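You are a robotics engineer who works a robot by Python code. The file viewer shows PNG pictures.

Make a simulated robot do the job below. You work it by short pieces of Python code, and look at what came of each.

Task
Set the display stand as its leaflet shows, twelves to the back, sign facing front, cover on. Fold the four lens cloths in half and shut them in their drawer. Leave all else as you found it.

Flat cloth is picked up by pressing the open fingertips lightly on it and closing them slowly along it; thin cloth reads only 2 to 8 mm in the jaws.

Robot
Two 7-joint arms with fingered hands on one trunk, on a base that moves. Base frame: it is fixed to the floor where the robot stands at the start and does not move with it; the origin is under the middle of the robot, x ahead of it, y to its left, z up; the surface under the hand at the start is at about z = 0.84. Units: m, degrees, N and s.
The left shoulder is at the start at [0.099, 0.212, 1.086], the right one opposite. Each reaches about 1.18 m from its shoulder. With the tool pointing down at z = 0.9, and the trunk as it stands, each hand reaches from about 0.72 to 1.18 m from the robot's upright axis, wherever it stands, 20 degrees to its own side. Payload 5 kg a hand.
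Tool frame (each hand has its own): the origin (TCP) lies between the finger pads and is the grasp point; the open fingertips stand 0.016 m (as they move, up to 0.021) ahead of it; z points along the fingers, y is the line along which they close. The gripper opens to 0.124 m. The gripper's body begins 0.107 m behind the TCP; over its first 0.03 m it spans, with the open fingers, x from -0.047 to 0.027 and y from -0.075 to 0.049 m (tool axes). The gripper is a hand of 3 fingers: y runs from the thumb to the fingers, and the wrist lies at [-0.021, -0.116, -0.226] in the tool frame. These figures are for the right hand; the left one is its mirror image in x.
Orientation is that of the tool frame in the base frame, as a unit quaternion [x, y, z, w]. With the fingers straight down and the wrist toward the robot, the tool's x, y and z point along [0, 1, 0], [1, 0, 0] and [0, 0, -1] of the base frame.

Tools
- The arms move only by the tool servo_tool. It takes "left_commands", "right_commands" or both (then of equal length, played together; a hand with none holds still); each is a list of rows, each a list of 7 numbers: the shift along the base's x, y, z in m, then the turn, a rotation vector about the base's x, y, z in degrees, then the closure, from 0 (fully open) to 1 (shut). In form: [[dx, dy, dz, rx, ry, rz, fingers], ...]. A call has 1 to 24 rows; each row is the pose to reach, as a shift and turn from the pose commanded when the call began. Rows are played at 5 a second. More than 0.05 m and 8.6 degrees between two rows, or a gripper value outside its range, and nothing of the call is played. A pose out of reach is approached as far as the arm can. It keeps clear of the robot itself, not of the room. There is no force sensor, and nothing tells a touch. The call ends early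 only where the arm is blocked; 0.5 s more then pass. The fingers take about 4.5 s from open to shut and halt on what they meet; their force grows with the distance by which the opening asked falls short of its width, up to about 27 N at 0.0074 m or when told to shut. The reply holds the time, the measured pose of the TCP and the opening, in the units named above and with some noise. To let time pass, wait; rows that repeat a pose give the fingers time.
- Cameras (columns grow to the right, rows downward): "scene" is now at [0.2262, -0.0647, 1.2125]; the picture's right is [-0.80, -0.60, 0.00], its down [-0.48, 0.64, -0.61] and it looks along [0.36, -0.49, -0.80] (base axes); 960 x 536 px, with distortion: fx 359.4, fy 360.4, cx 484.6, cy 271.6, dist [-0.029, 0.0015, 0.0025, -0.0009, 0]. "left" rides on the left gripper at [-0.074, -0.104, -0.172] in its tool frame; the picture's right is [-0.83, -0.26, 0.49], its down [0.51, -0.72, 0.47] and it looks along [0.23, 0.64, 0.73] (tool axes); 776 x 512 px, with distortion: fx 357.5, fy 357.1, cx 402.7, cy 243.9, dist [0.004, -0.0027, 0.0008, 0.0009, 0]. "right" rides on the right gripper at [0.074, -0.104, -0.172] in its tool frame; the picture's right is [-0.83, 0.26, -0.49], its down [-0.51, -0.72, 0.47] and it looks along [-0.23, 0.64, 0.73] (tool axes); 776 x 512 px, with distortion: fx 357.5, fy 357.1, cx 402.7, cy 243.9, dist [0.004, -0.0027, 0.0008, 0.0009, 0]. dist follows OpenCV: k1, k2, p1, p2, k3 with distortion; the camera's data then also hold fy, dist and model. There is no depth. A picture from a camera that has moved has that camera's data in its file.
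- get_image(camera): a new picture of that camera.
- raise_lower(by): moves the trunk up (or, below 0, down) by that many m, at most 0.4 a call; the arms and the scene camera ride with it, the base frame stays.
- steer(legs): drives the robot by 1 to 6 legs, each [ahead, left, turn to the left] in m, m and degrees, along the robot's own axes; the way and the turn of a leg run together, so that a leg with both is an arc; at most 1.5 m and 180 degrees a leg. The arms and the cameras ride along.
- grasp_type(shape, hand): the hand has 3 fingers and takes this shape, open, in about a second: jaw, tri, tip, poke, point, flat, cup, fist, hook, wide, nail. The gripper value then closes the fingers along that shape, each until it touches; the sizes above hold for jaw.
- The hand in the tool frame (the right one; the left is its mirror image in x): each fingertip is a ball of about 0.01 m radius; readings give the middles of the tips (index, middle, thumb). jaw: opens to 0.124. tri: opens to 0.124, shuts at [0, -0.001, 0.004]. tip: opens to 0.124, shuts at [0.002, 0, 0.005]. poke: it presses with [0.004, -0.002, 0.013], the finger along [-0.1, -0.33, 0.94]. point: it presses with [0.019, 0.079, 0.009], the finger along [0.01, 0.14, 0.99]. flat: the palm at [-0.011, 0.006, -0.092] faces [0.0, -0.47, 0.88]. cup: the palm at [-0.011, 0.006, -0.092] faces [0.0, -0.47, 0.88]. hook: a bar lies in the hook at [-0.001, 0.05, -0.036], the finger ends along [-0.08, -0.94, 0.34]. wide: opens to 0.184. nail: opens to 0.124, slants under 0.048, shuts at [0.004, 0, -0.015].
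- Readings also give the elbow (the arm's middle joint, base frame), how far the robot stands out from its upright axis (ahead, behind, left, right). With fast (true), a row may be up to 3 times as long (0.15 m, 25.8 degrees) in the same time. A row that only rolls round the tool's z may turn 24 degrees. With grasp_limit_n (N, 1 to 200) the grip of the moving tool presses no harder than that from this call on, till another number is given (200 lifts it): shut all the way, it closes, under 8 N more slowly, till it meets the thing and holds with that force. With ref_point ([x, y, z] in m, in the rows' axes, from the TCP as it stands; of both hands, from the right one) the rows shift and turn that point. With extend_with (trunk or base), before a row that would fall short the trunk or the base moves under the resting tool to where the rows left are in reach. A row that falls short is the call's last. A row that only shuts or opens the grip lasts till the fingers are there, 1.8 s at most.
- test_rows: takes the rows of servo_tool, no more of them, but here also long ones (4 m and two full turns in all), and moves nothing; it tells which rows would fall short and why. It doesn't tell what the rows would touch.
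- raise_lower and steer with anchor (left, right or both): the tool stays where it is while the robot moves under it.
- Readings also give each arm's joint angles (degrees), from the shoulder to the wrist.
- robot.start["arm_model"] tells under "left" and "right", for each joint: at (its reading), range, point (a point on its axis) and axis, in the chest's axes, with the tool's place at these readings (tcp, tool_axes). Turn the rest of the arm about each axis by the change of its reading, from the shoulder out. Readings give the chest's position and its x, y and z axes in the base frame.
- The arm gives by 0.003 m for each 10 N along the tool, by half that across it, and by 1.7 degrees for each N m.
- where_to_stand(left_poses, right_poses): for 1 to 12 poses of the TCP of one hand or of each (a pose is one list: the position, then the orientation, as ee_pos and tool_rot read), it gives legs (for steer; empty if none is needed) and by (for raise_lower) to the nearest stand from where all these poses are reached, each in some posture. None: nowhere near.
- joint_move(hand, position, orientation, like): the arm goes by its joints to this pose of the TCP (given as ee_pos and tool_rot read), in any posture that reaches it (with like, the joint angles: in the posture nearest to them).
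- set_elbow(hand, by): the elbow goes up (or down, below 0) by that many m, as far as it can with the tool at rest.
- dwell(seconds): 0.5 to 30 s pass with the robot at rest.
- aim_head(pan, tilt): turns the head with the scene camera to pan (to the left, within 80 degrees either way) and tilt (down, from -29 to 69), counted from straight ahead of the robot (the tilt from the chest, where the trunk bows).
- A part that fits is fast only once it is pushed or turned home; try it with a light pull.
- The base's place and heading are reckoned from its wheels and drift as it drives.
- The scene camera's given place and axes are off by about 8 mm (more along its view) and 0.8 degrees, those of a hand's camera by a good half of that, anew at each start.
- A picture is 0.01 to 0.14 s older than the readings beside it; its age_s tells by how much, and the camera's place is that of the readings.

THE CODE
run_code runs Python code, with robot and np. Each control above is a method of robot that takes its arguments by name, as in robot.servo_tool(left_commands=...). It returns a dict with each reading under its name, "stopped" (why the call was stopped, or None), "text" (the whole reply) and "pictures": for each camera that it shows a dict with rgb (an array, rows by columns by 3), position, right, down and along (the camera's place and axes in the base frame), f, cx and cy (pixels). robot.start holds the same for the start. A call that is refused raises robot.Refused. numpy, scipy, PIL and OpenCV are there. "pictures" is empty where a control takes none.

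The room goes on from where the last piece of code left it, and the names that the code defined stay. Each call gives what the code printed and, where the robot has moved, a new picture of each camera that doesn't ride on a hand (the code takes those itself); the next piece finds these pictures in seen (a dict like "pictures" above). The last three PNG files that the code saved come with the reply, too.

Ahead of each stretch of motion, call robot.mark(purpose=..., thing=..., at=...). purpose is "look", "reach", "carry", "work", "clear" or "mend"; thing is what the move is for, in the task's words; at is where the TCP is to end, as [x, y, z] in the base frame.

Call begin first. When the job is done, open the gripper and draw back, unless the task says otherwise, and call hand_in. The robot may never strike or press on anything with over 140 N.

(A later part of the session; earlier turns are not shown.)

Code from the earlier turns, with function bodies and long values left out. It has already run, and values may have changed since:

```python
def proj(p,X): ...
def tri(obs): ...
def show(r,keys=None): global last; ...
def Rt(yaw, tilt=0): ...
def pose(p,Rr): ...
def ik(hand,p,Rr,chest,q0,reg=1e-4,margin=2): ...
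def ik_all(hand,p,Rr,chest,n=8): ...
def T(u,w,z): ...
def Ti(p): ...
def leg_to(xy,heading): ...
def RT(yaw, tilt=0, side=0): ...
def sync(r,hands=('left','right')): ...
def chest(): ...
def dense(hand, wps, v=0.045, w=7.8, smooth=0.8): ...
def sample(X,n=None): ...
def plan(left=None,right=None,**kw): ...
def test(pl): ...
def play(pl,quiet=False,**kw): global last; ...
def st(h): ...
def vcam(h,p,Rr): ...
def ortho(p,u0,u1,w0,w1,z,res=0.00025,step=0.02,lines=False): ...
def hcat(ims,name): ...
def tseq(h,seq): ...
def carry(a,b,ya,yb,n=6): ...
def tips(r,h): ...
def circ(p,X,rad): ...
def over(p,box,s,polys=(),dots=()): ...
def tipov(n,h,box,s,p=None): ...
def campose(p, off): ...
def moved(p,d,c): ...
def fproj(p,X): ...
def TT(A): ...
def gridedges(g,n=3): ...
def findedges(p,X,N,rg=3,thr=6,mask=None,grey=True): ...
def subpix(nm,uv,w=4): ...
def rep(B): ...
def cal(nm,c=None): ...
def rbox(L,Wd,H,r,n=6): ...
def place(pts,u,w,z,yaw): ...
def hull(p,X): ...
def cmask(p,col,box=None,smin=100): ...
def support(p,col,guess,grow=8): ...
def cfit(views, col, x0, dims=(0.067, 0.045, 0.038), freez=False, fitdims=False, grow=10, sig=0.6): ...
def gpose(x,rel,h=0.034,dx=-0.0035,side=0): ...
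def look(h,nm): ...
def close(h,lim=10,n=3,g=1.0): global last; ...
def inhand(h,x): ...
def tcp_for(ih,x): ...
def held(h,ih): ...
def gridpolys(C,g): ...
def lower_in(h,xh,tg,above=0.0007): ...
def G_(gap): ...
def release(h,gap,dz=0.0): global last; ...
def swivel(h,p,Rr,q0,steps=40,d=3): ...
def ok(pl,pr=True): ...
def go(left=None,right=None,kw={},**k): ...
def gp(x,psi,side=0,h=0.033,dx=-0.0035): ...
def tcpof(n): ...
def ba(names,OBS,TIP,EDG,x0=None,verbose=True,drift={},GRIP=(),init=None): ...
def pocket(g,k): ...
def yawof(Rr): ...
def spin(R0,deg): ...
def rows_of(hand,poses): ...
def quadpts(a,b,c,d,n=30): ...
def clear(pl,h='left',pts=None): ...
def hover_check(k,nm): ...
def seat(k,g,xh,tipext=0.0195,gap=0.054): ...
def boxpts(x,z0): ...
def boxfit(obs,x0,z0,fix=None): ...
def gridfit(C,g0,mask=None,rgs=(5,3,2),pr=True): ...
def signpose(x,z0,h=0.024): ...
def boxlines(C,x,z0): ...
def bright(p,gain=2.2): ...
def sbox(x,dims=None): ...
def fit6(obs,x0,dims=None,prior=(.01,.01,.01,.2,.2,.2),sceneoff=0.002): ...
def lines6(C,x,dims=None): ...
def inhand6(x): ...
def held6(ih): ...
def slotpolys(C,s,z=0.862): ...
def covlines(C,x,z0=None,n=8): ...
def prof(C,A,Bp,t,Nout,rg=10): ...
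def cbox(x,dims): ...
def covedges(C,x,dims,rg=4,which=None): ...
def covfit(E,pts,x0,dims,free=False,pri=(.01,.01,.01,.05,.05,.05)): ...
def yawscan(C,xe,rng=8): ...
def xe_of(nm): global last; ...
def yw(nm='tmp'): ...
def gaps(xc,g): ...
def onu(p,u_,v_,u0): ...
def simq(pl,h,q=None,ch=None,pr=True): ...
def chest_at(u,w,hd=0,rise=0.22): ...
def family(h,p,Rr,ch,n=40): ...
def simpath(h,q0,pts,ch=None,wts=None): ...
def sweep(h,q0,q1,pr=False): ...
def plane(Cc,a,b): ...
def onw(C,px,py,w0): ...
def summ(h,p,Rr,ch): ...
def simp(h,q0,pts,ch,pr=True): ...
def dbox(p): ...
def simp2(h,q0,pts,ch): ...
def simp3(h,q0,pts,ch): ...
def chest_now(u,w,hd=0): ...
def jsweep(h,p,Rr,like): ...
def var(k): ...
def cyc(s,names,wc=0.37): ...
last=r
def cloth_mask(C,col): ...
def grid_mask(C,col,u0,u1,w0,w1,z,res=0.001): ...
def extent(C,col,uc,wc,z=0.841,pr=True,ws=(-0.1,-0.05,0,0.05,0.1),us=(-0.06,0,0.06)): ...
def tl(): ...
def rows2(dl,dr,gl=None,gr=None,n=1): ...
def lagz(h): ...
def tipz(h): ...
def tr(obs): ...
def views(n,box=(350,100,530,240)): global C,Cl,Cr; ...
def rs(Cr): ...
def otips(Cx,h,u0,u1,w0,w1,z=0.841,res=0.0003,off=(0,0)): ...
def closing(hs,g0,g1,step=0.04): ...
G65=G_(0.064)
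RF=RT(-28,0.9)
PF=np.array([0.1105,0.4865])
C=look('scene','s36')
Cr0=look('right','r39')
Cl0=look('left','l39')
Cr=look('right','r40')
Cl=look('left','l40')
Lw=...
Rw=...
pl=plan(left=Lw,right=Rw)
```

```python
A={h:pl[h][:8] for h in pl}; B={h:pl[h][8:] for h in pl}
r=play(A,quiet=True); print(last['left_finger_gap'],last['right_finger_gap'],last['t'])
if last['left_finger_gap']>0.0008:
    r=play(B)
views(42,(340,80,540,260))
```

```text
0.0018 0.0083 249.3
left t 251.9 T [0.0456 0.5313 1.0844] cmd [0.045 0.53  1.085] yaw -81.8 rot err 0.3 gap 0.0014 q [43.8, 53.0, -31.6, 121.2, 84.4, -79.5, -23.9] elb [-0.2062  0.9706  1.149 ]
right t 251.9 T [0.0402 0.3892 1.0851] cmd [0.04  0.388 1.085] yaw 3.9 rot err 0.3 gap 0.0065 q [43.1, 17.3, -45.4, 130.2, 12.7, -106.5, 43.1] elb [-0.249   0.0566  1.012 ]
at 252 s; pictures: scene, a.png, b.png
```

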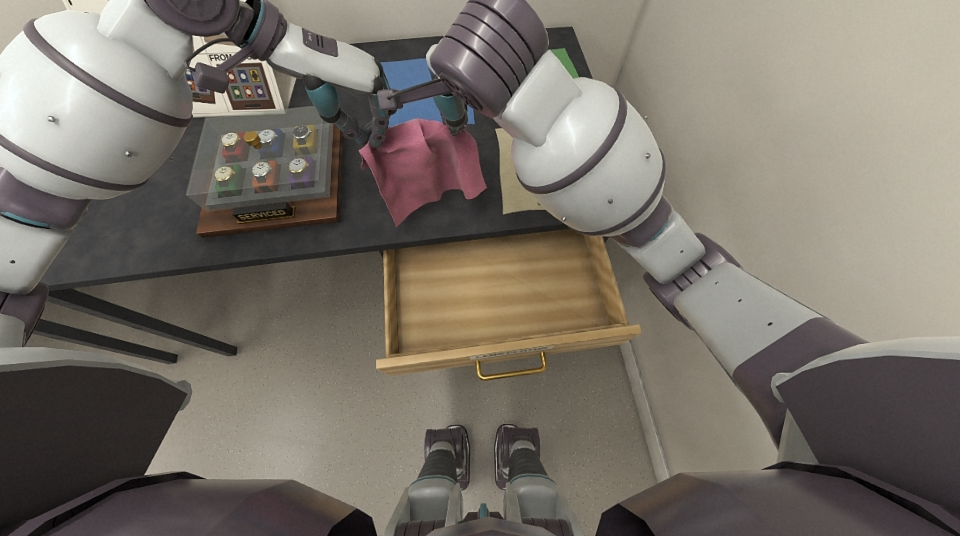

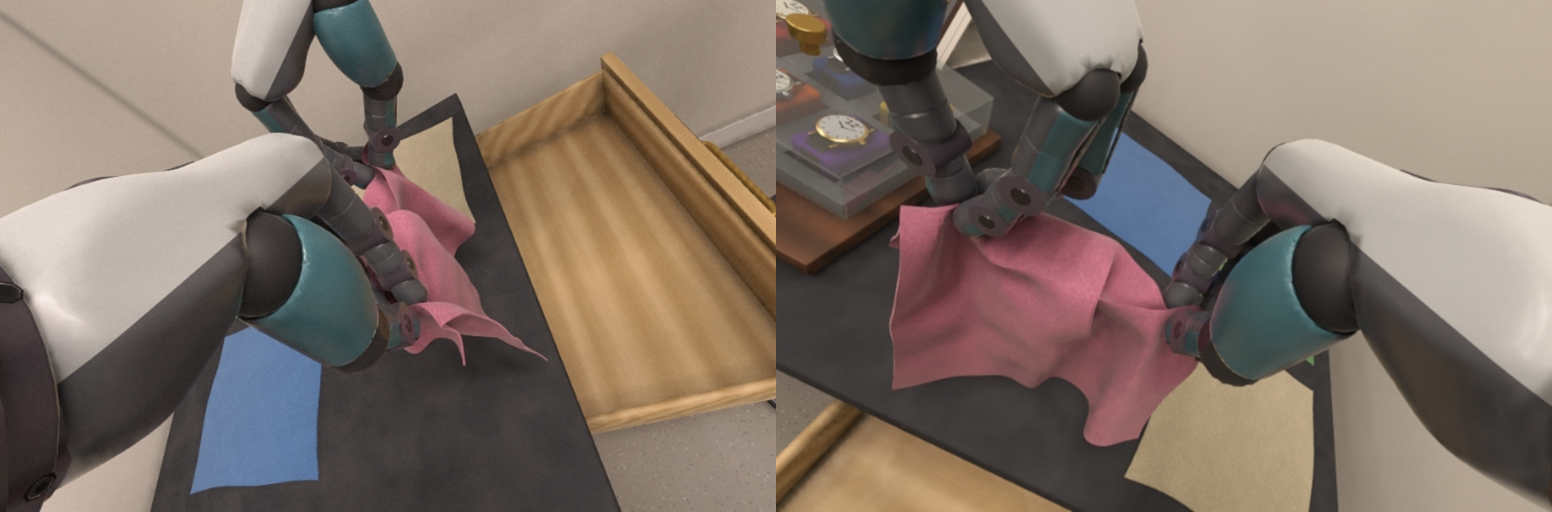

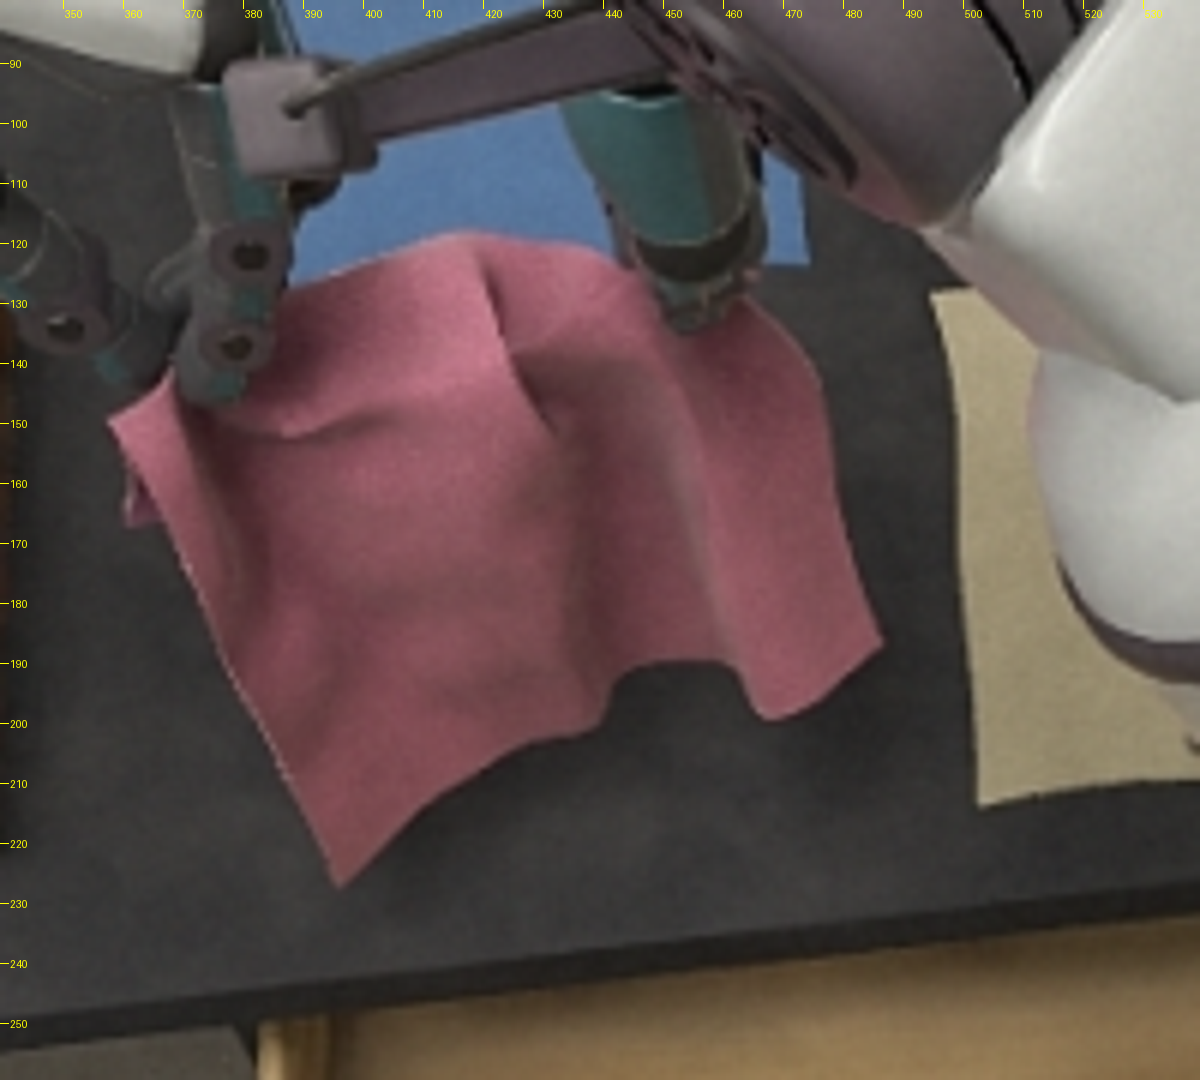

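```python
for k,(a,c) in {'botL':((396,227.3),(893-776,388))}.items():
    X,e=tri([(C,*a),(rs(Cr),*c)]); print(k,np.round(Ti(X),3),e)
X,e=tri([(C,486.5,186.7),(Cl,474,224)]); print('botR',np.round(Ti(X),3),e)
robot.mark(purpose='mend',thing='pink lens cloth',at=[float(x) for x in T(0.225,0.535,0.862)])
path=[(0.032,1.05),(0.075,1.005),(0.135,0.955),(0.19,0.905),(0.222,0.868)]
Lw=[dict(p=T(u+0.004,0.533+0.002*i,z),R=RT(-85),g=1.0,n=3) for i,(u,z) in enumerate(path)]
Rw=[dict(p=T(u+0.004,0.386-0.001*i,z),R=RT(2,max(0,4-2*i)),g=1.0,n=3) for i,(u,z) in enumerate(path)]
go(left=Lw,right=Rw)
views(43)
```

```text
botL [-0.003  0.531  0.88 ] [[0.4, -0.0], [-0.9, -0.5]]
botR [0.025 0.35  0.918] [[-4.0, 7.5], [-12.4, -6.1]]
left t 255.9 T [0.2259 0.5416 0.8679] cmd [0.226 0.541 0.868] yaw -84.9 rot err 0.2 gap 0.0011 q [46.2, 37.0, -39.1, 79.5, 80.4, -72.8, -57.7] elb [-0.1559  0.8629  1.085 ]
right t 255.9 T [0.2262 0.3836 0.8684] cmd [0.226 0.382 0.868] yaw 2.0 rot err 0.2 gap 0.0058 q [43.6, 12.3, -47.5, 89.2, 12.0, -75.3, 37.7] elb [-0.2359  0.0959  1.0079]
at 256 s; pictures: scene, a.png, b.png
```

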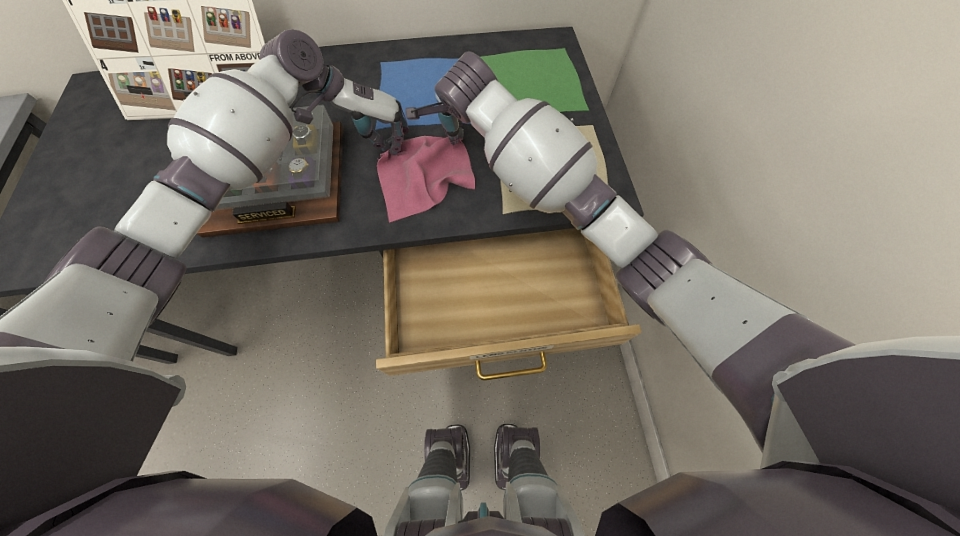

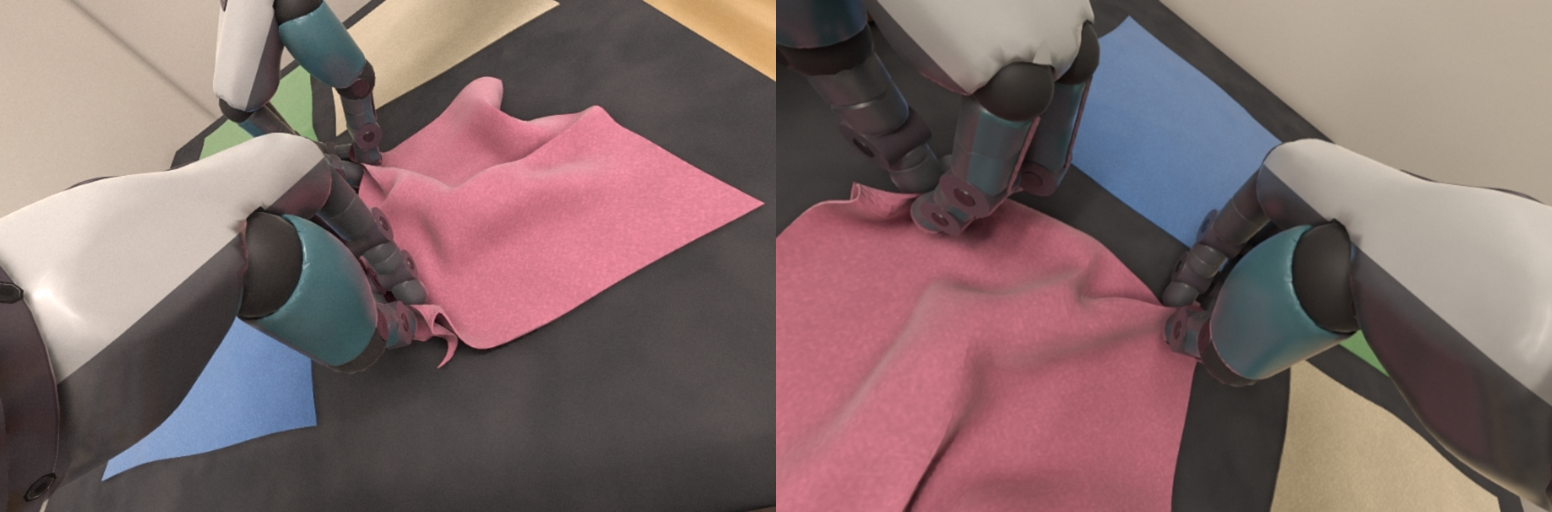

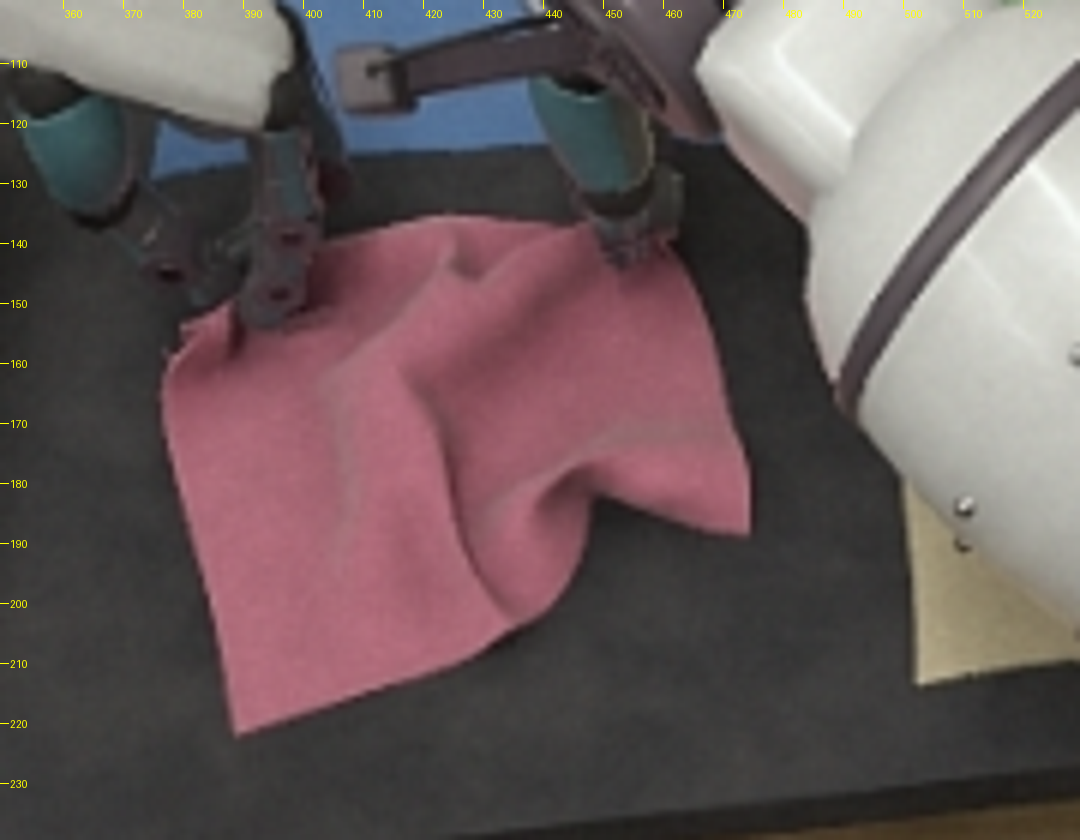

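```python
hcat([over(Cl,(400,50,640,200),5),over(C,(420,150,490,215),10)],'a')
hcat([ortho(Cx,0.0,0.30,0.30,0.62,0.841,res=0.0005,step=0.02,lines=False) for Cx in (C,Cl,Cr)],'b')
```

```text
at 256 s; pictures: a.png, b.png
```

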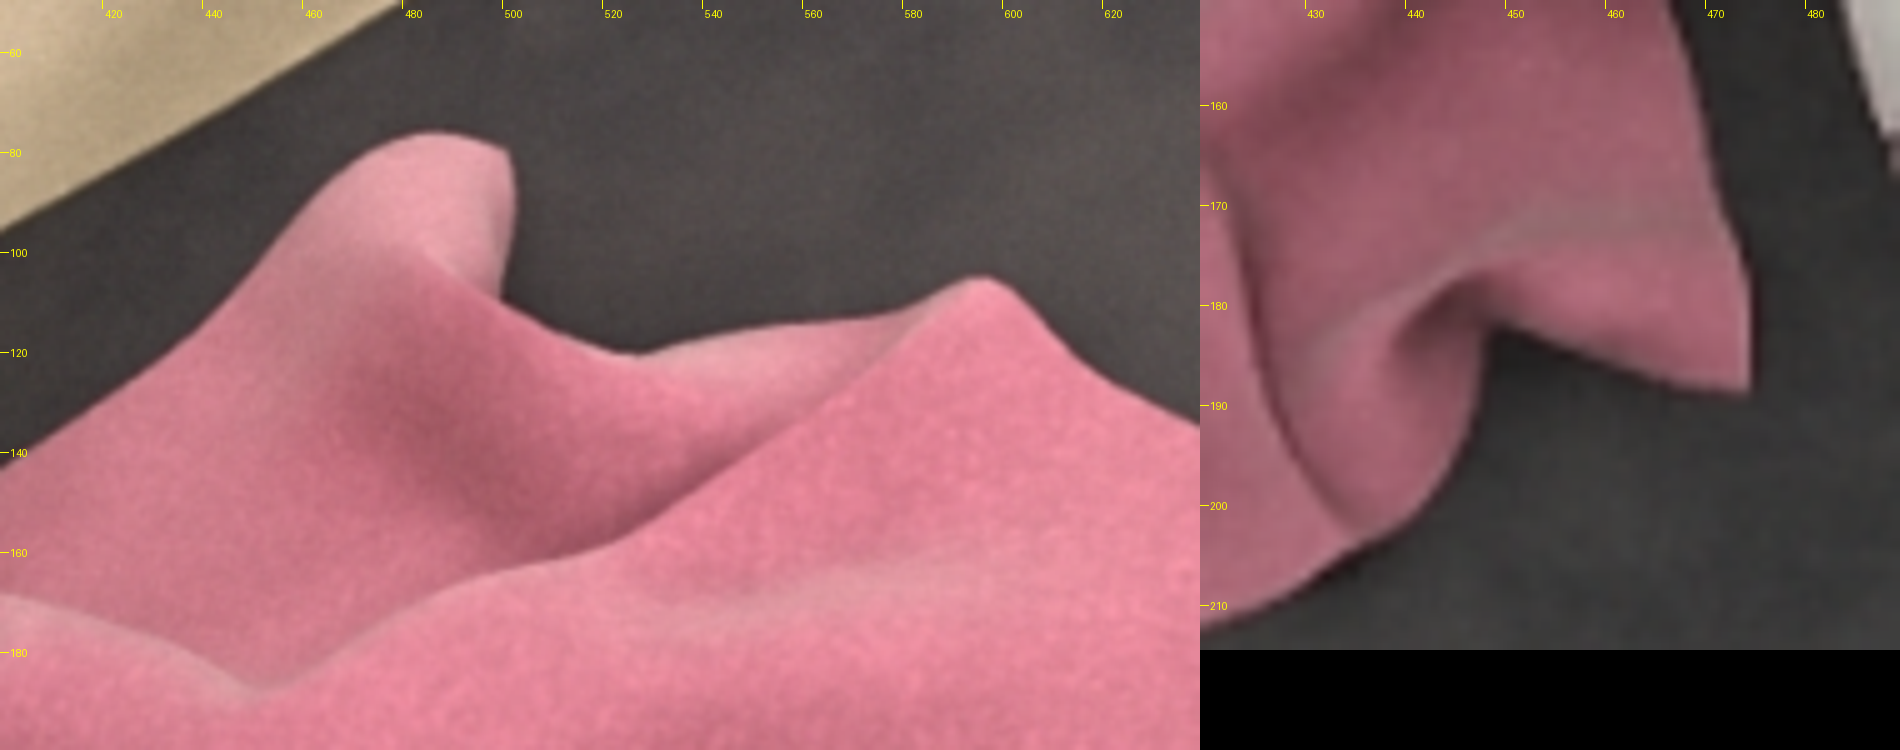

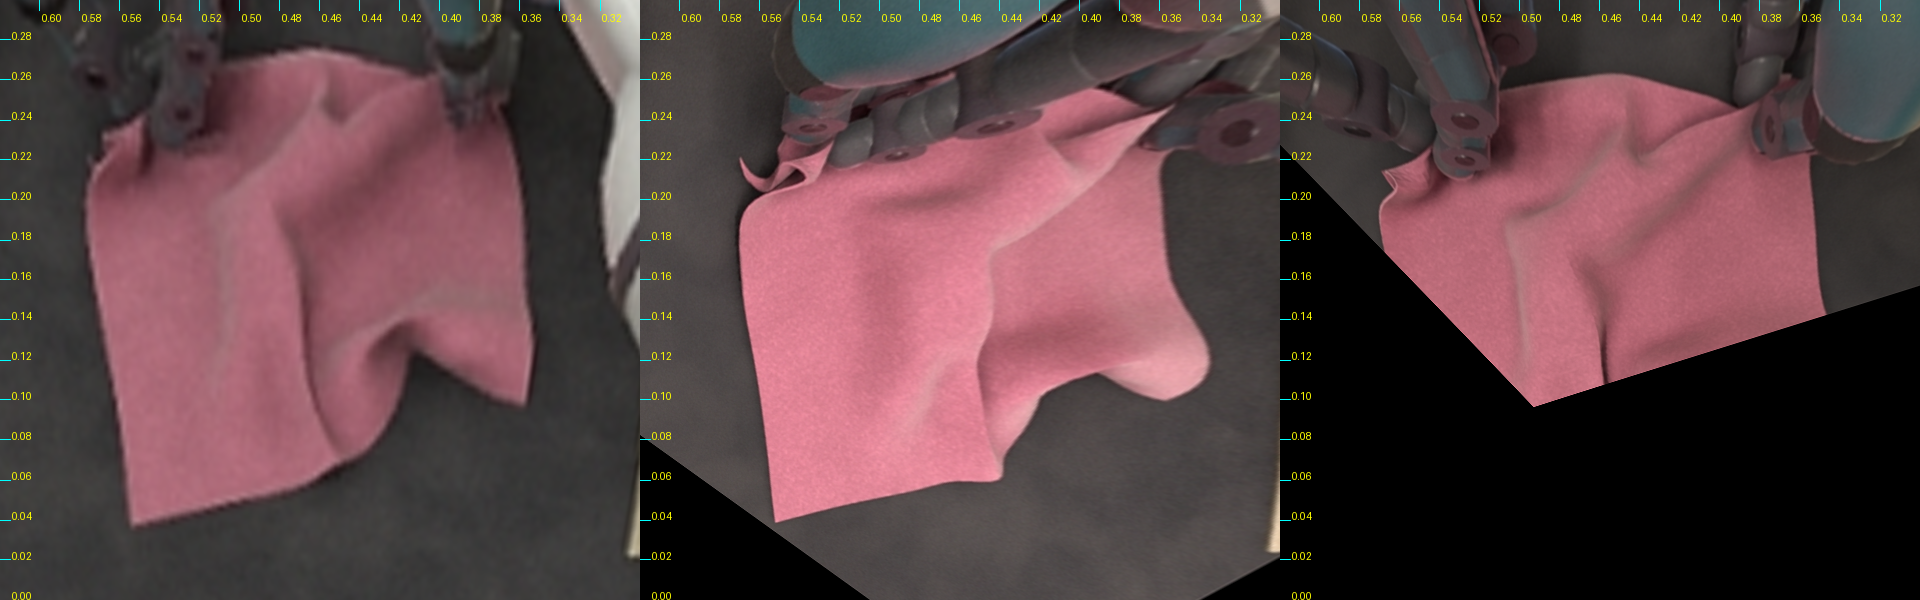

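```python
robot.mark(purpose='mend',thing='pink lens cloth',at=[float(x) for x in T(0.225,0.545,0.866)])
Lp=[(0.18,0.93),(0.10,1.005),(0.035,1.05),(0.02,1.045),(0.06,1.0),(0.135,0.945),(0.20,0.89),(0.228,0.866)]
Rp=[(0.18,0.93),(0.095,1.0),(0.01,1.035),(-0.015,1.01),(0.03,0.97),(0.11,0.93),(0.18,0.885),(0.212,0.864)]
Lw=[dict(p=T(u,0.538+(0.008 if i>5 else 0),z),R=RT(-85),g=1.0,n=3) for i,(u,z) in enumerate(Lp)]
Rw=[dict(p=T(u,0.386,z),R=RT(2,t),g=1.0,n=3) for (u,z),t in zip(Rp,(0,2,5,5,3,1,0,0))]
pl=plan(left=Lw,right=Rw); print(len(pl['left']),ok(pl)); simq(pl,'right')
print([round(float(np.linalg.norm(a[0]-b[0])),3) for a,b in zip(pl['left'],pl['right'])])
```

```text
26 True
   [ 43.  13. -47.  90.  12. -76.  38.] [-0.24  0.09  1.01] 0.0001
   [ 42.  16. -46. 108.  13. -89.  41.] [-0.25  0.07  1.  ] 0.0
   [  38.   19.  -47.  128.   10. -102.   45.] [-0.29  0.05  0.99] 0.0
   [  34.   21.  -50.  134.    6. -102.   47.] [-0.32  0.03  0.98] 0.0002
   [ 35.  20. -49. 121.   8. -94.  45.] [-0.31  0.04  0.98] 0.0
   [ 40.  16. -48. 103.  11. -83.  41.] [-0.27  0.07  0.99] 0.0
   [ 43.  13. -48.  92.  12. -76.  39.] [-0.24  0.09  1.  ] 0.0
   [ 43.  13. -48.  91.  12. -76.  39.] [-0.24  0.09  1.  ] 0.0001
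[0.158, 0.156, 0.154, 0.152, 0.152, 0.152, 0.152, 0.153, 0.154, 0.155, 0.156, 0.158, 0.159, 0.159, 0.158, 0.158, 0.157, 0.156, 0.155, 0.157, 0.159, 0.161, 0.161, 0.161, 0.161, 0.161]
at 256 s; pictures: scene
```

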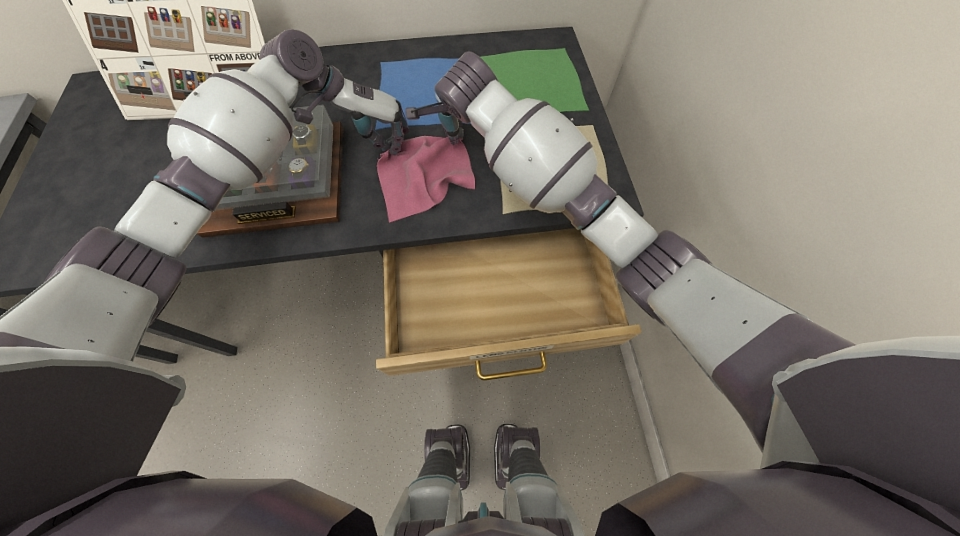

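```python
A={h:pl[h][:10] for h in pl}
r=play(A); views(44,(340,100,540,280))
```

```text
left t 259.1 T [0.0364 0.5386 1.0482] cmd [0.0365 0.538  1.0482] yaw -84.9 rot err 0.1 gap 0.0007 q [39.6, 53.8, -31.4, 120.9, 84.3, -77.3, -29.5] elb [-0.2253  0.9785  1.1388]
right t 259.1 T [0.0117 0.3871 1.0328] cmd [0.0117 0.386  1.0325] yaw 2.2 rot err 0.2 gap 0.0058 q [37.4, 19.7, -48.1, 131.8, 8.5, -103.9, 45.8] elb [-0.2924  0.0444  0.9879]
at 259 s; pictures: scene, a.png, b.png
```

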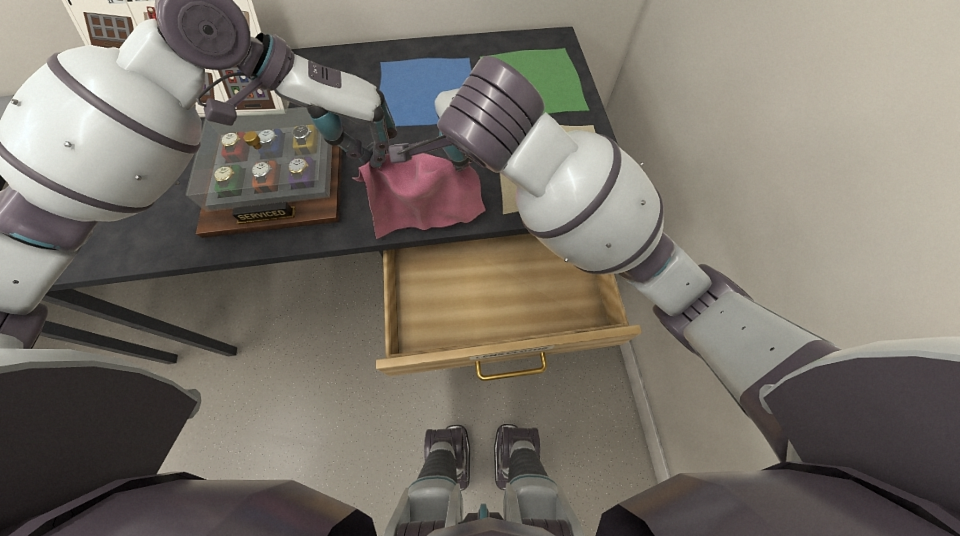

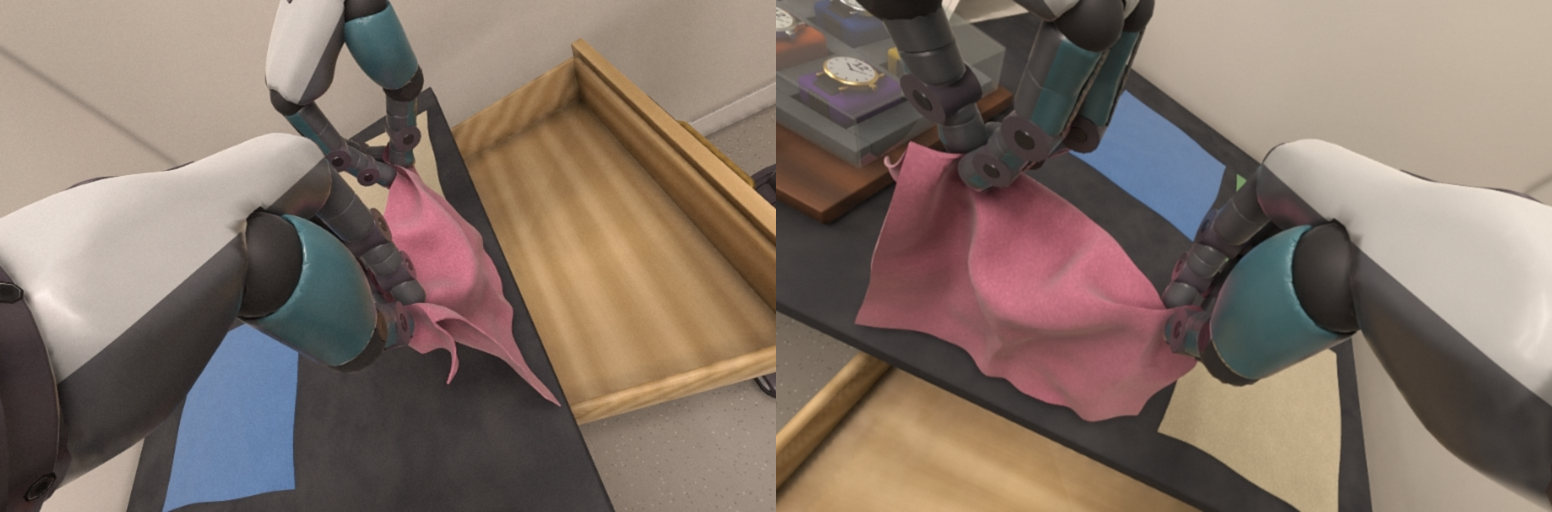

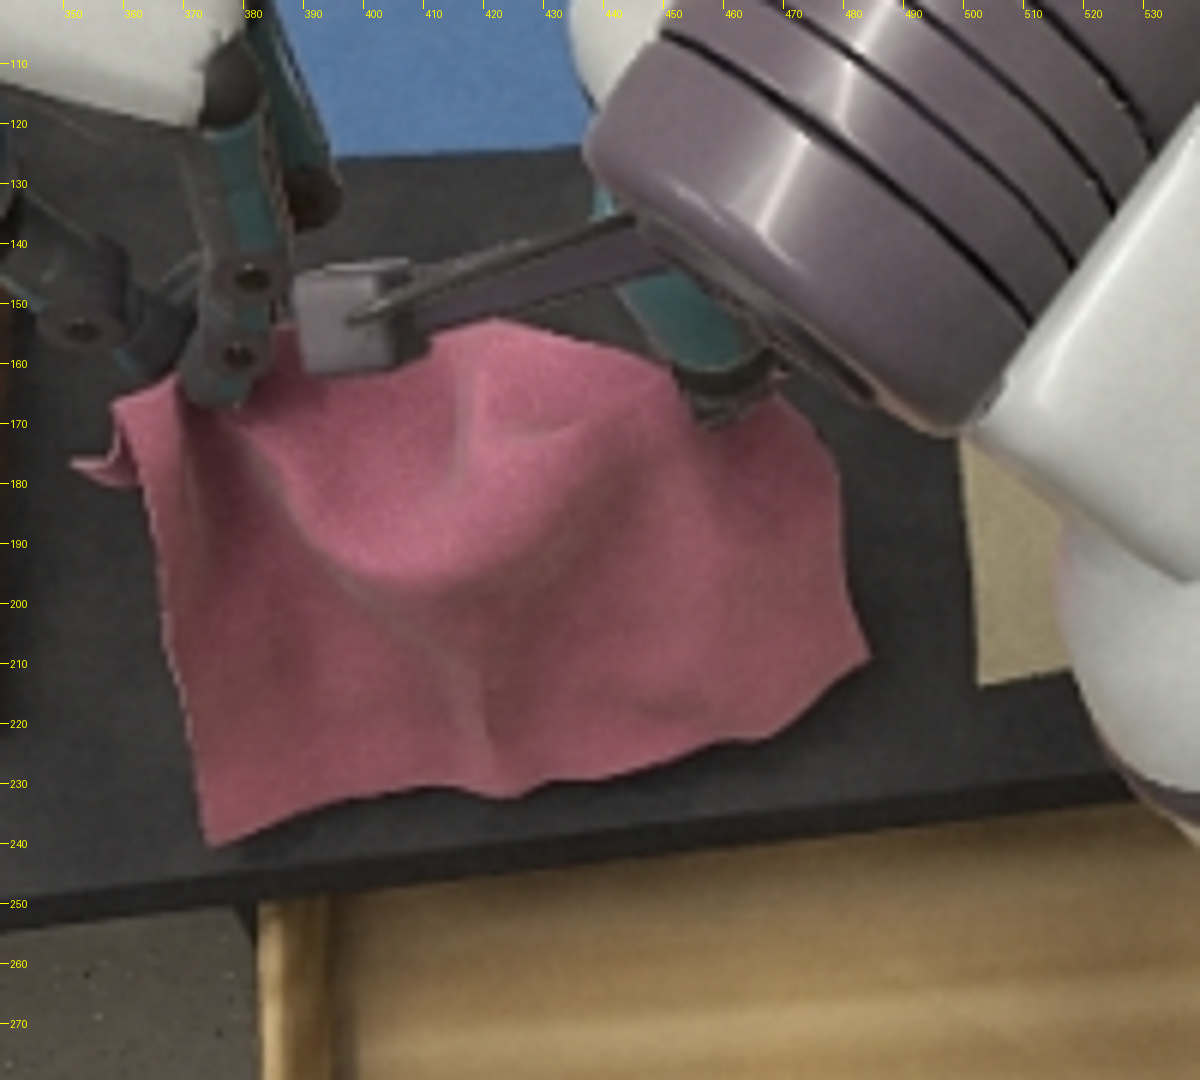

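```python
Lp=[(0.042,1.033),(0.085,0.998),(0.145,0.945),(0.198,0.89),(0.222,0.864)]
Rp=[(0.014,1.012),(0.058,0.982),(0.125,0.935),(0.182,0.886),(0.208,0.863)]
Lw=[dict(p=T(u,0.538+0.002*i,z),R=RT(-85),g=1.0,n=3) for i,(u,z) in enumerate(Lp)]
Rw=[dict(p=T(u,0.386-0.0005*i,z),R=RT(2,t),g=1.0,n=3) for i,((u,z),t) in enumerate(zip(Rp,(4,3,1,0,0)))]
go(left=Lw,right=Rw); views(45)
hcat([ortho(Cx,-0.02,0.30,0.30,0.62,0.841,res=0.0005,step=0.02,lines=False) for Cx in (C,Cl,Cr)],'c')
```

```text
left t 266.9 T [0.2225 0.5474 0.864 ] cmd [0.222 0.546 0.864] yaw -84.9 rot err 0.2 gap 0.0007 q [45.4, 37.4, -38.4, 80.1, 80.3, -72.9, -58.0] elb [-0.1613  0.8665  1.082 ]
right t 266.9 T [0.2072 0.3851 0.8628] cmd [0.208 0.384 0.863] yaw 2.1 rot err 0.2 gap 0.0058 q [42.3, 13.5, -48.3, 92.0, 11.6, -76.1, 38.9] elb [-0.247   0.0885  1.0009]
at 267 s; pictures: scene, a.png, b.png, c.png
```

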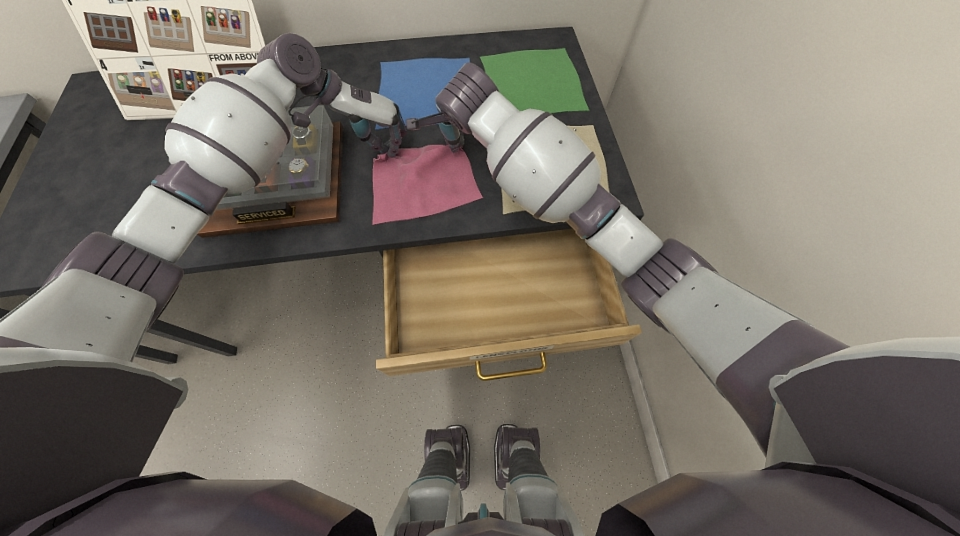

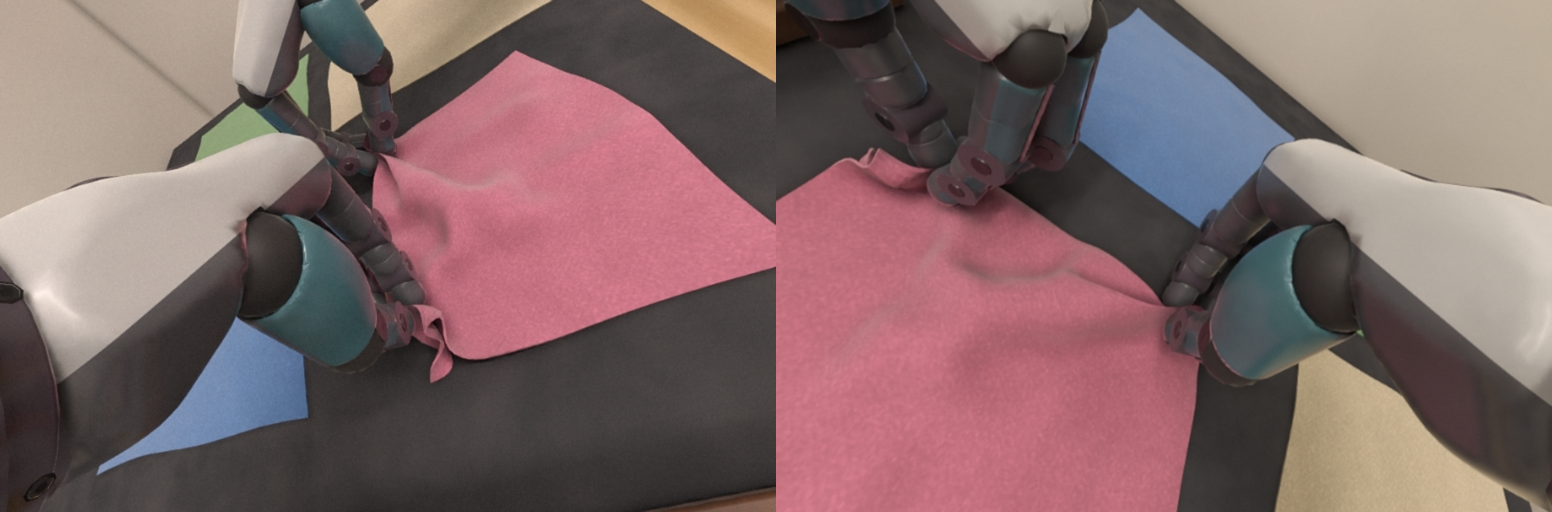

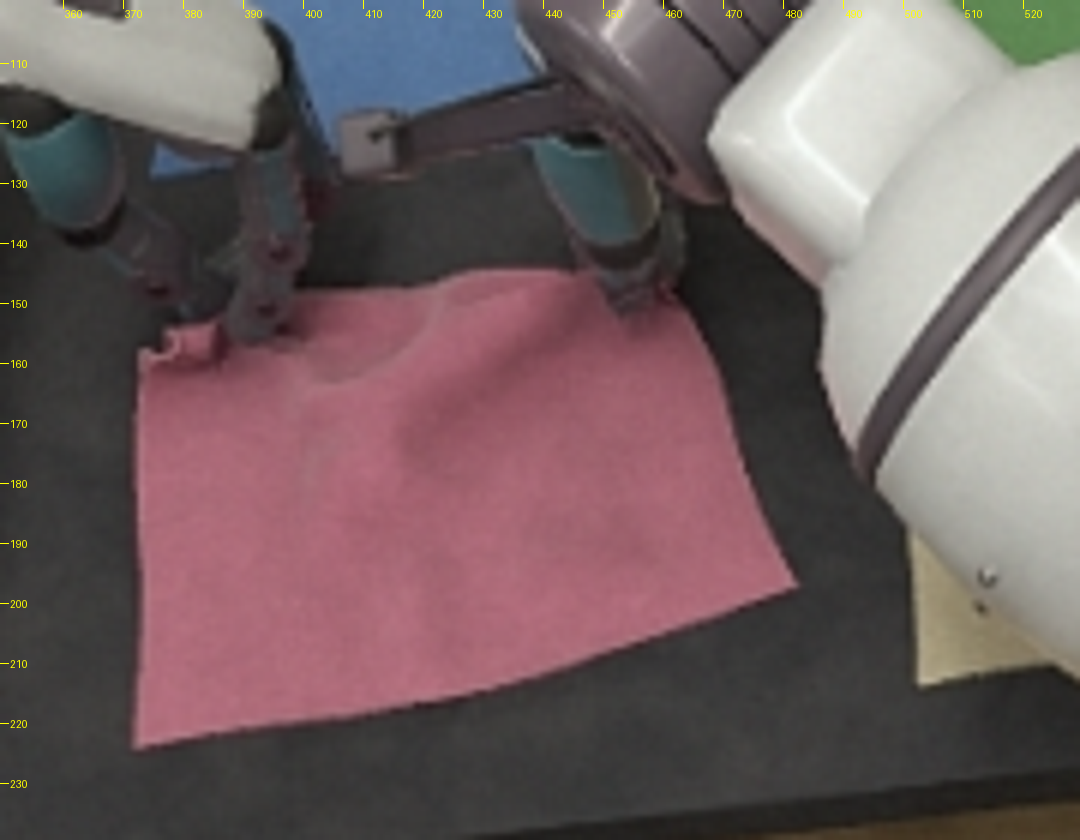

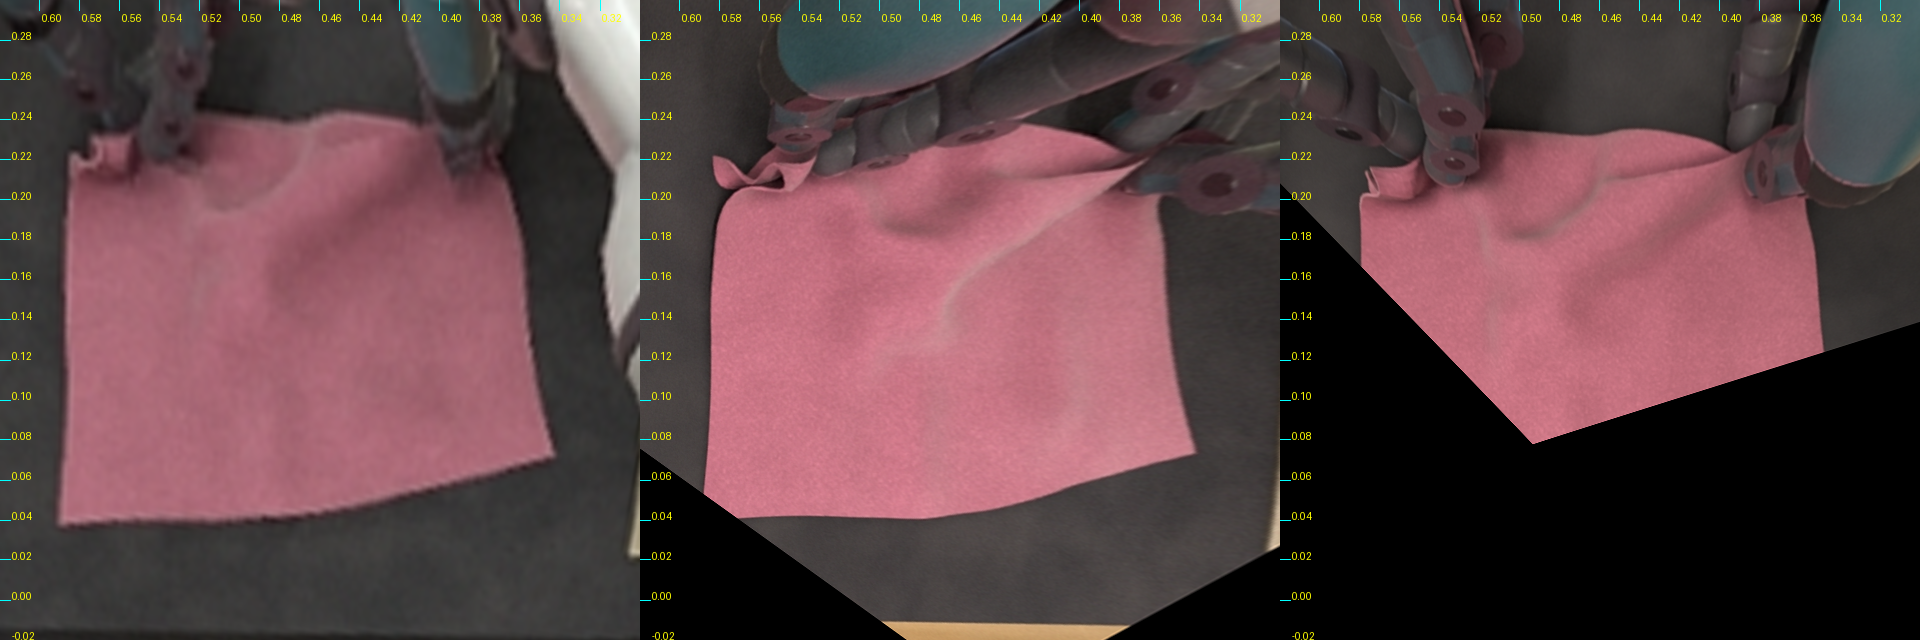

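```python
robot.mark(purpose='mend',thing='pink lens cloth',at=[float(x) for x in T(0.165,0.56,0.90)])
go(left=[dict(p=T(0.237,0.548,0.861),R=RT(-88),g=1.0,n=2)])
release('left',0.035)
G7=G_(0.072)
go(left=[dict(p=T(0.235,0.552,0.905),R=RT(-82),g=G_(0.05),n=2),dict(p=T(0.19,0.575,0.935),R=RT(-40),g=G7),dict(p=T(0.165,0.572,0.915),R=RT(-8),g=G7)])
views(46)
hcat([ortho(Cx,-0.02,0.30,0.30,0.62,0.841,res=0.0005,step=0.02,lines=False) for Cx in (C,Cl,Cr)],'c')
```

```text
left t 268.1 T [0.2372 0.5487 0.8604] cmd [0.237 0.548 0.861] yaw -88.0 rot err 0.3 gap 0.0007 q [47.6, 35.7, -38.9, 75.3, 81.7, -75.0, -63.2] elb [-0.1465  0.852   1.0861]
 release t 269.2 gap 0.0346 [[-0.0086, 0.0275, 0.0042], [0.0151, 0.0275, 0.0046], [-0.0001, -0.0291, 0.0046]]
left t 272.4 T [0.1654 0.5729 0.9151] cmd [0.165 0.572 0.915] yaw -7.9 rot err 0.2 gap 0.0698 q [28.2, 41.1, -29.6, 113.5, 24.7, -76.9, 38.5] elb [-0.2596  0.9086  1.0388]
at 272 s; pictures: scene, a.png, b.png, c.png
```

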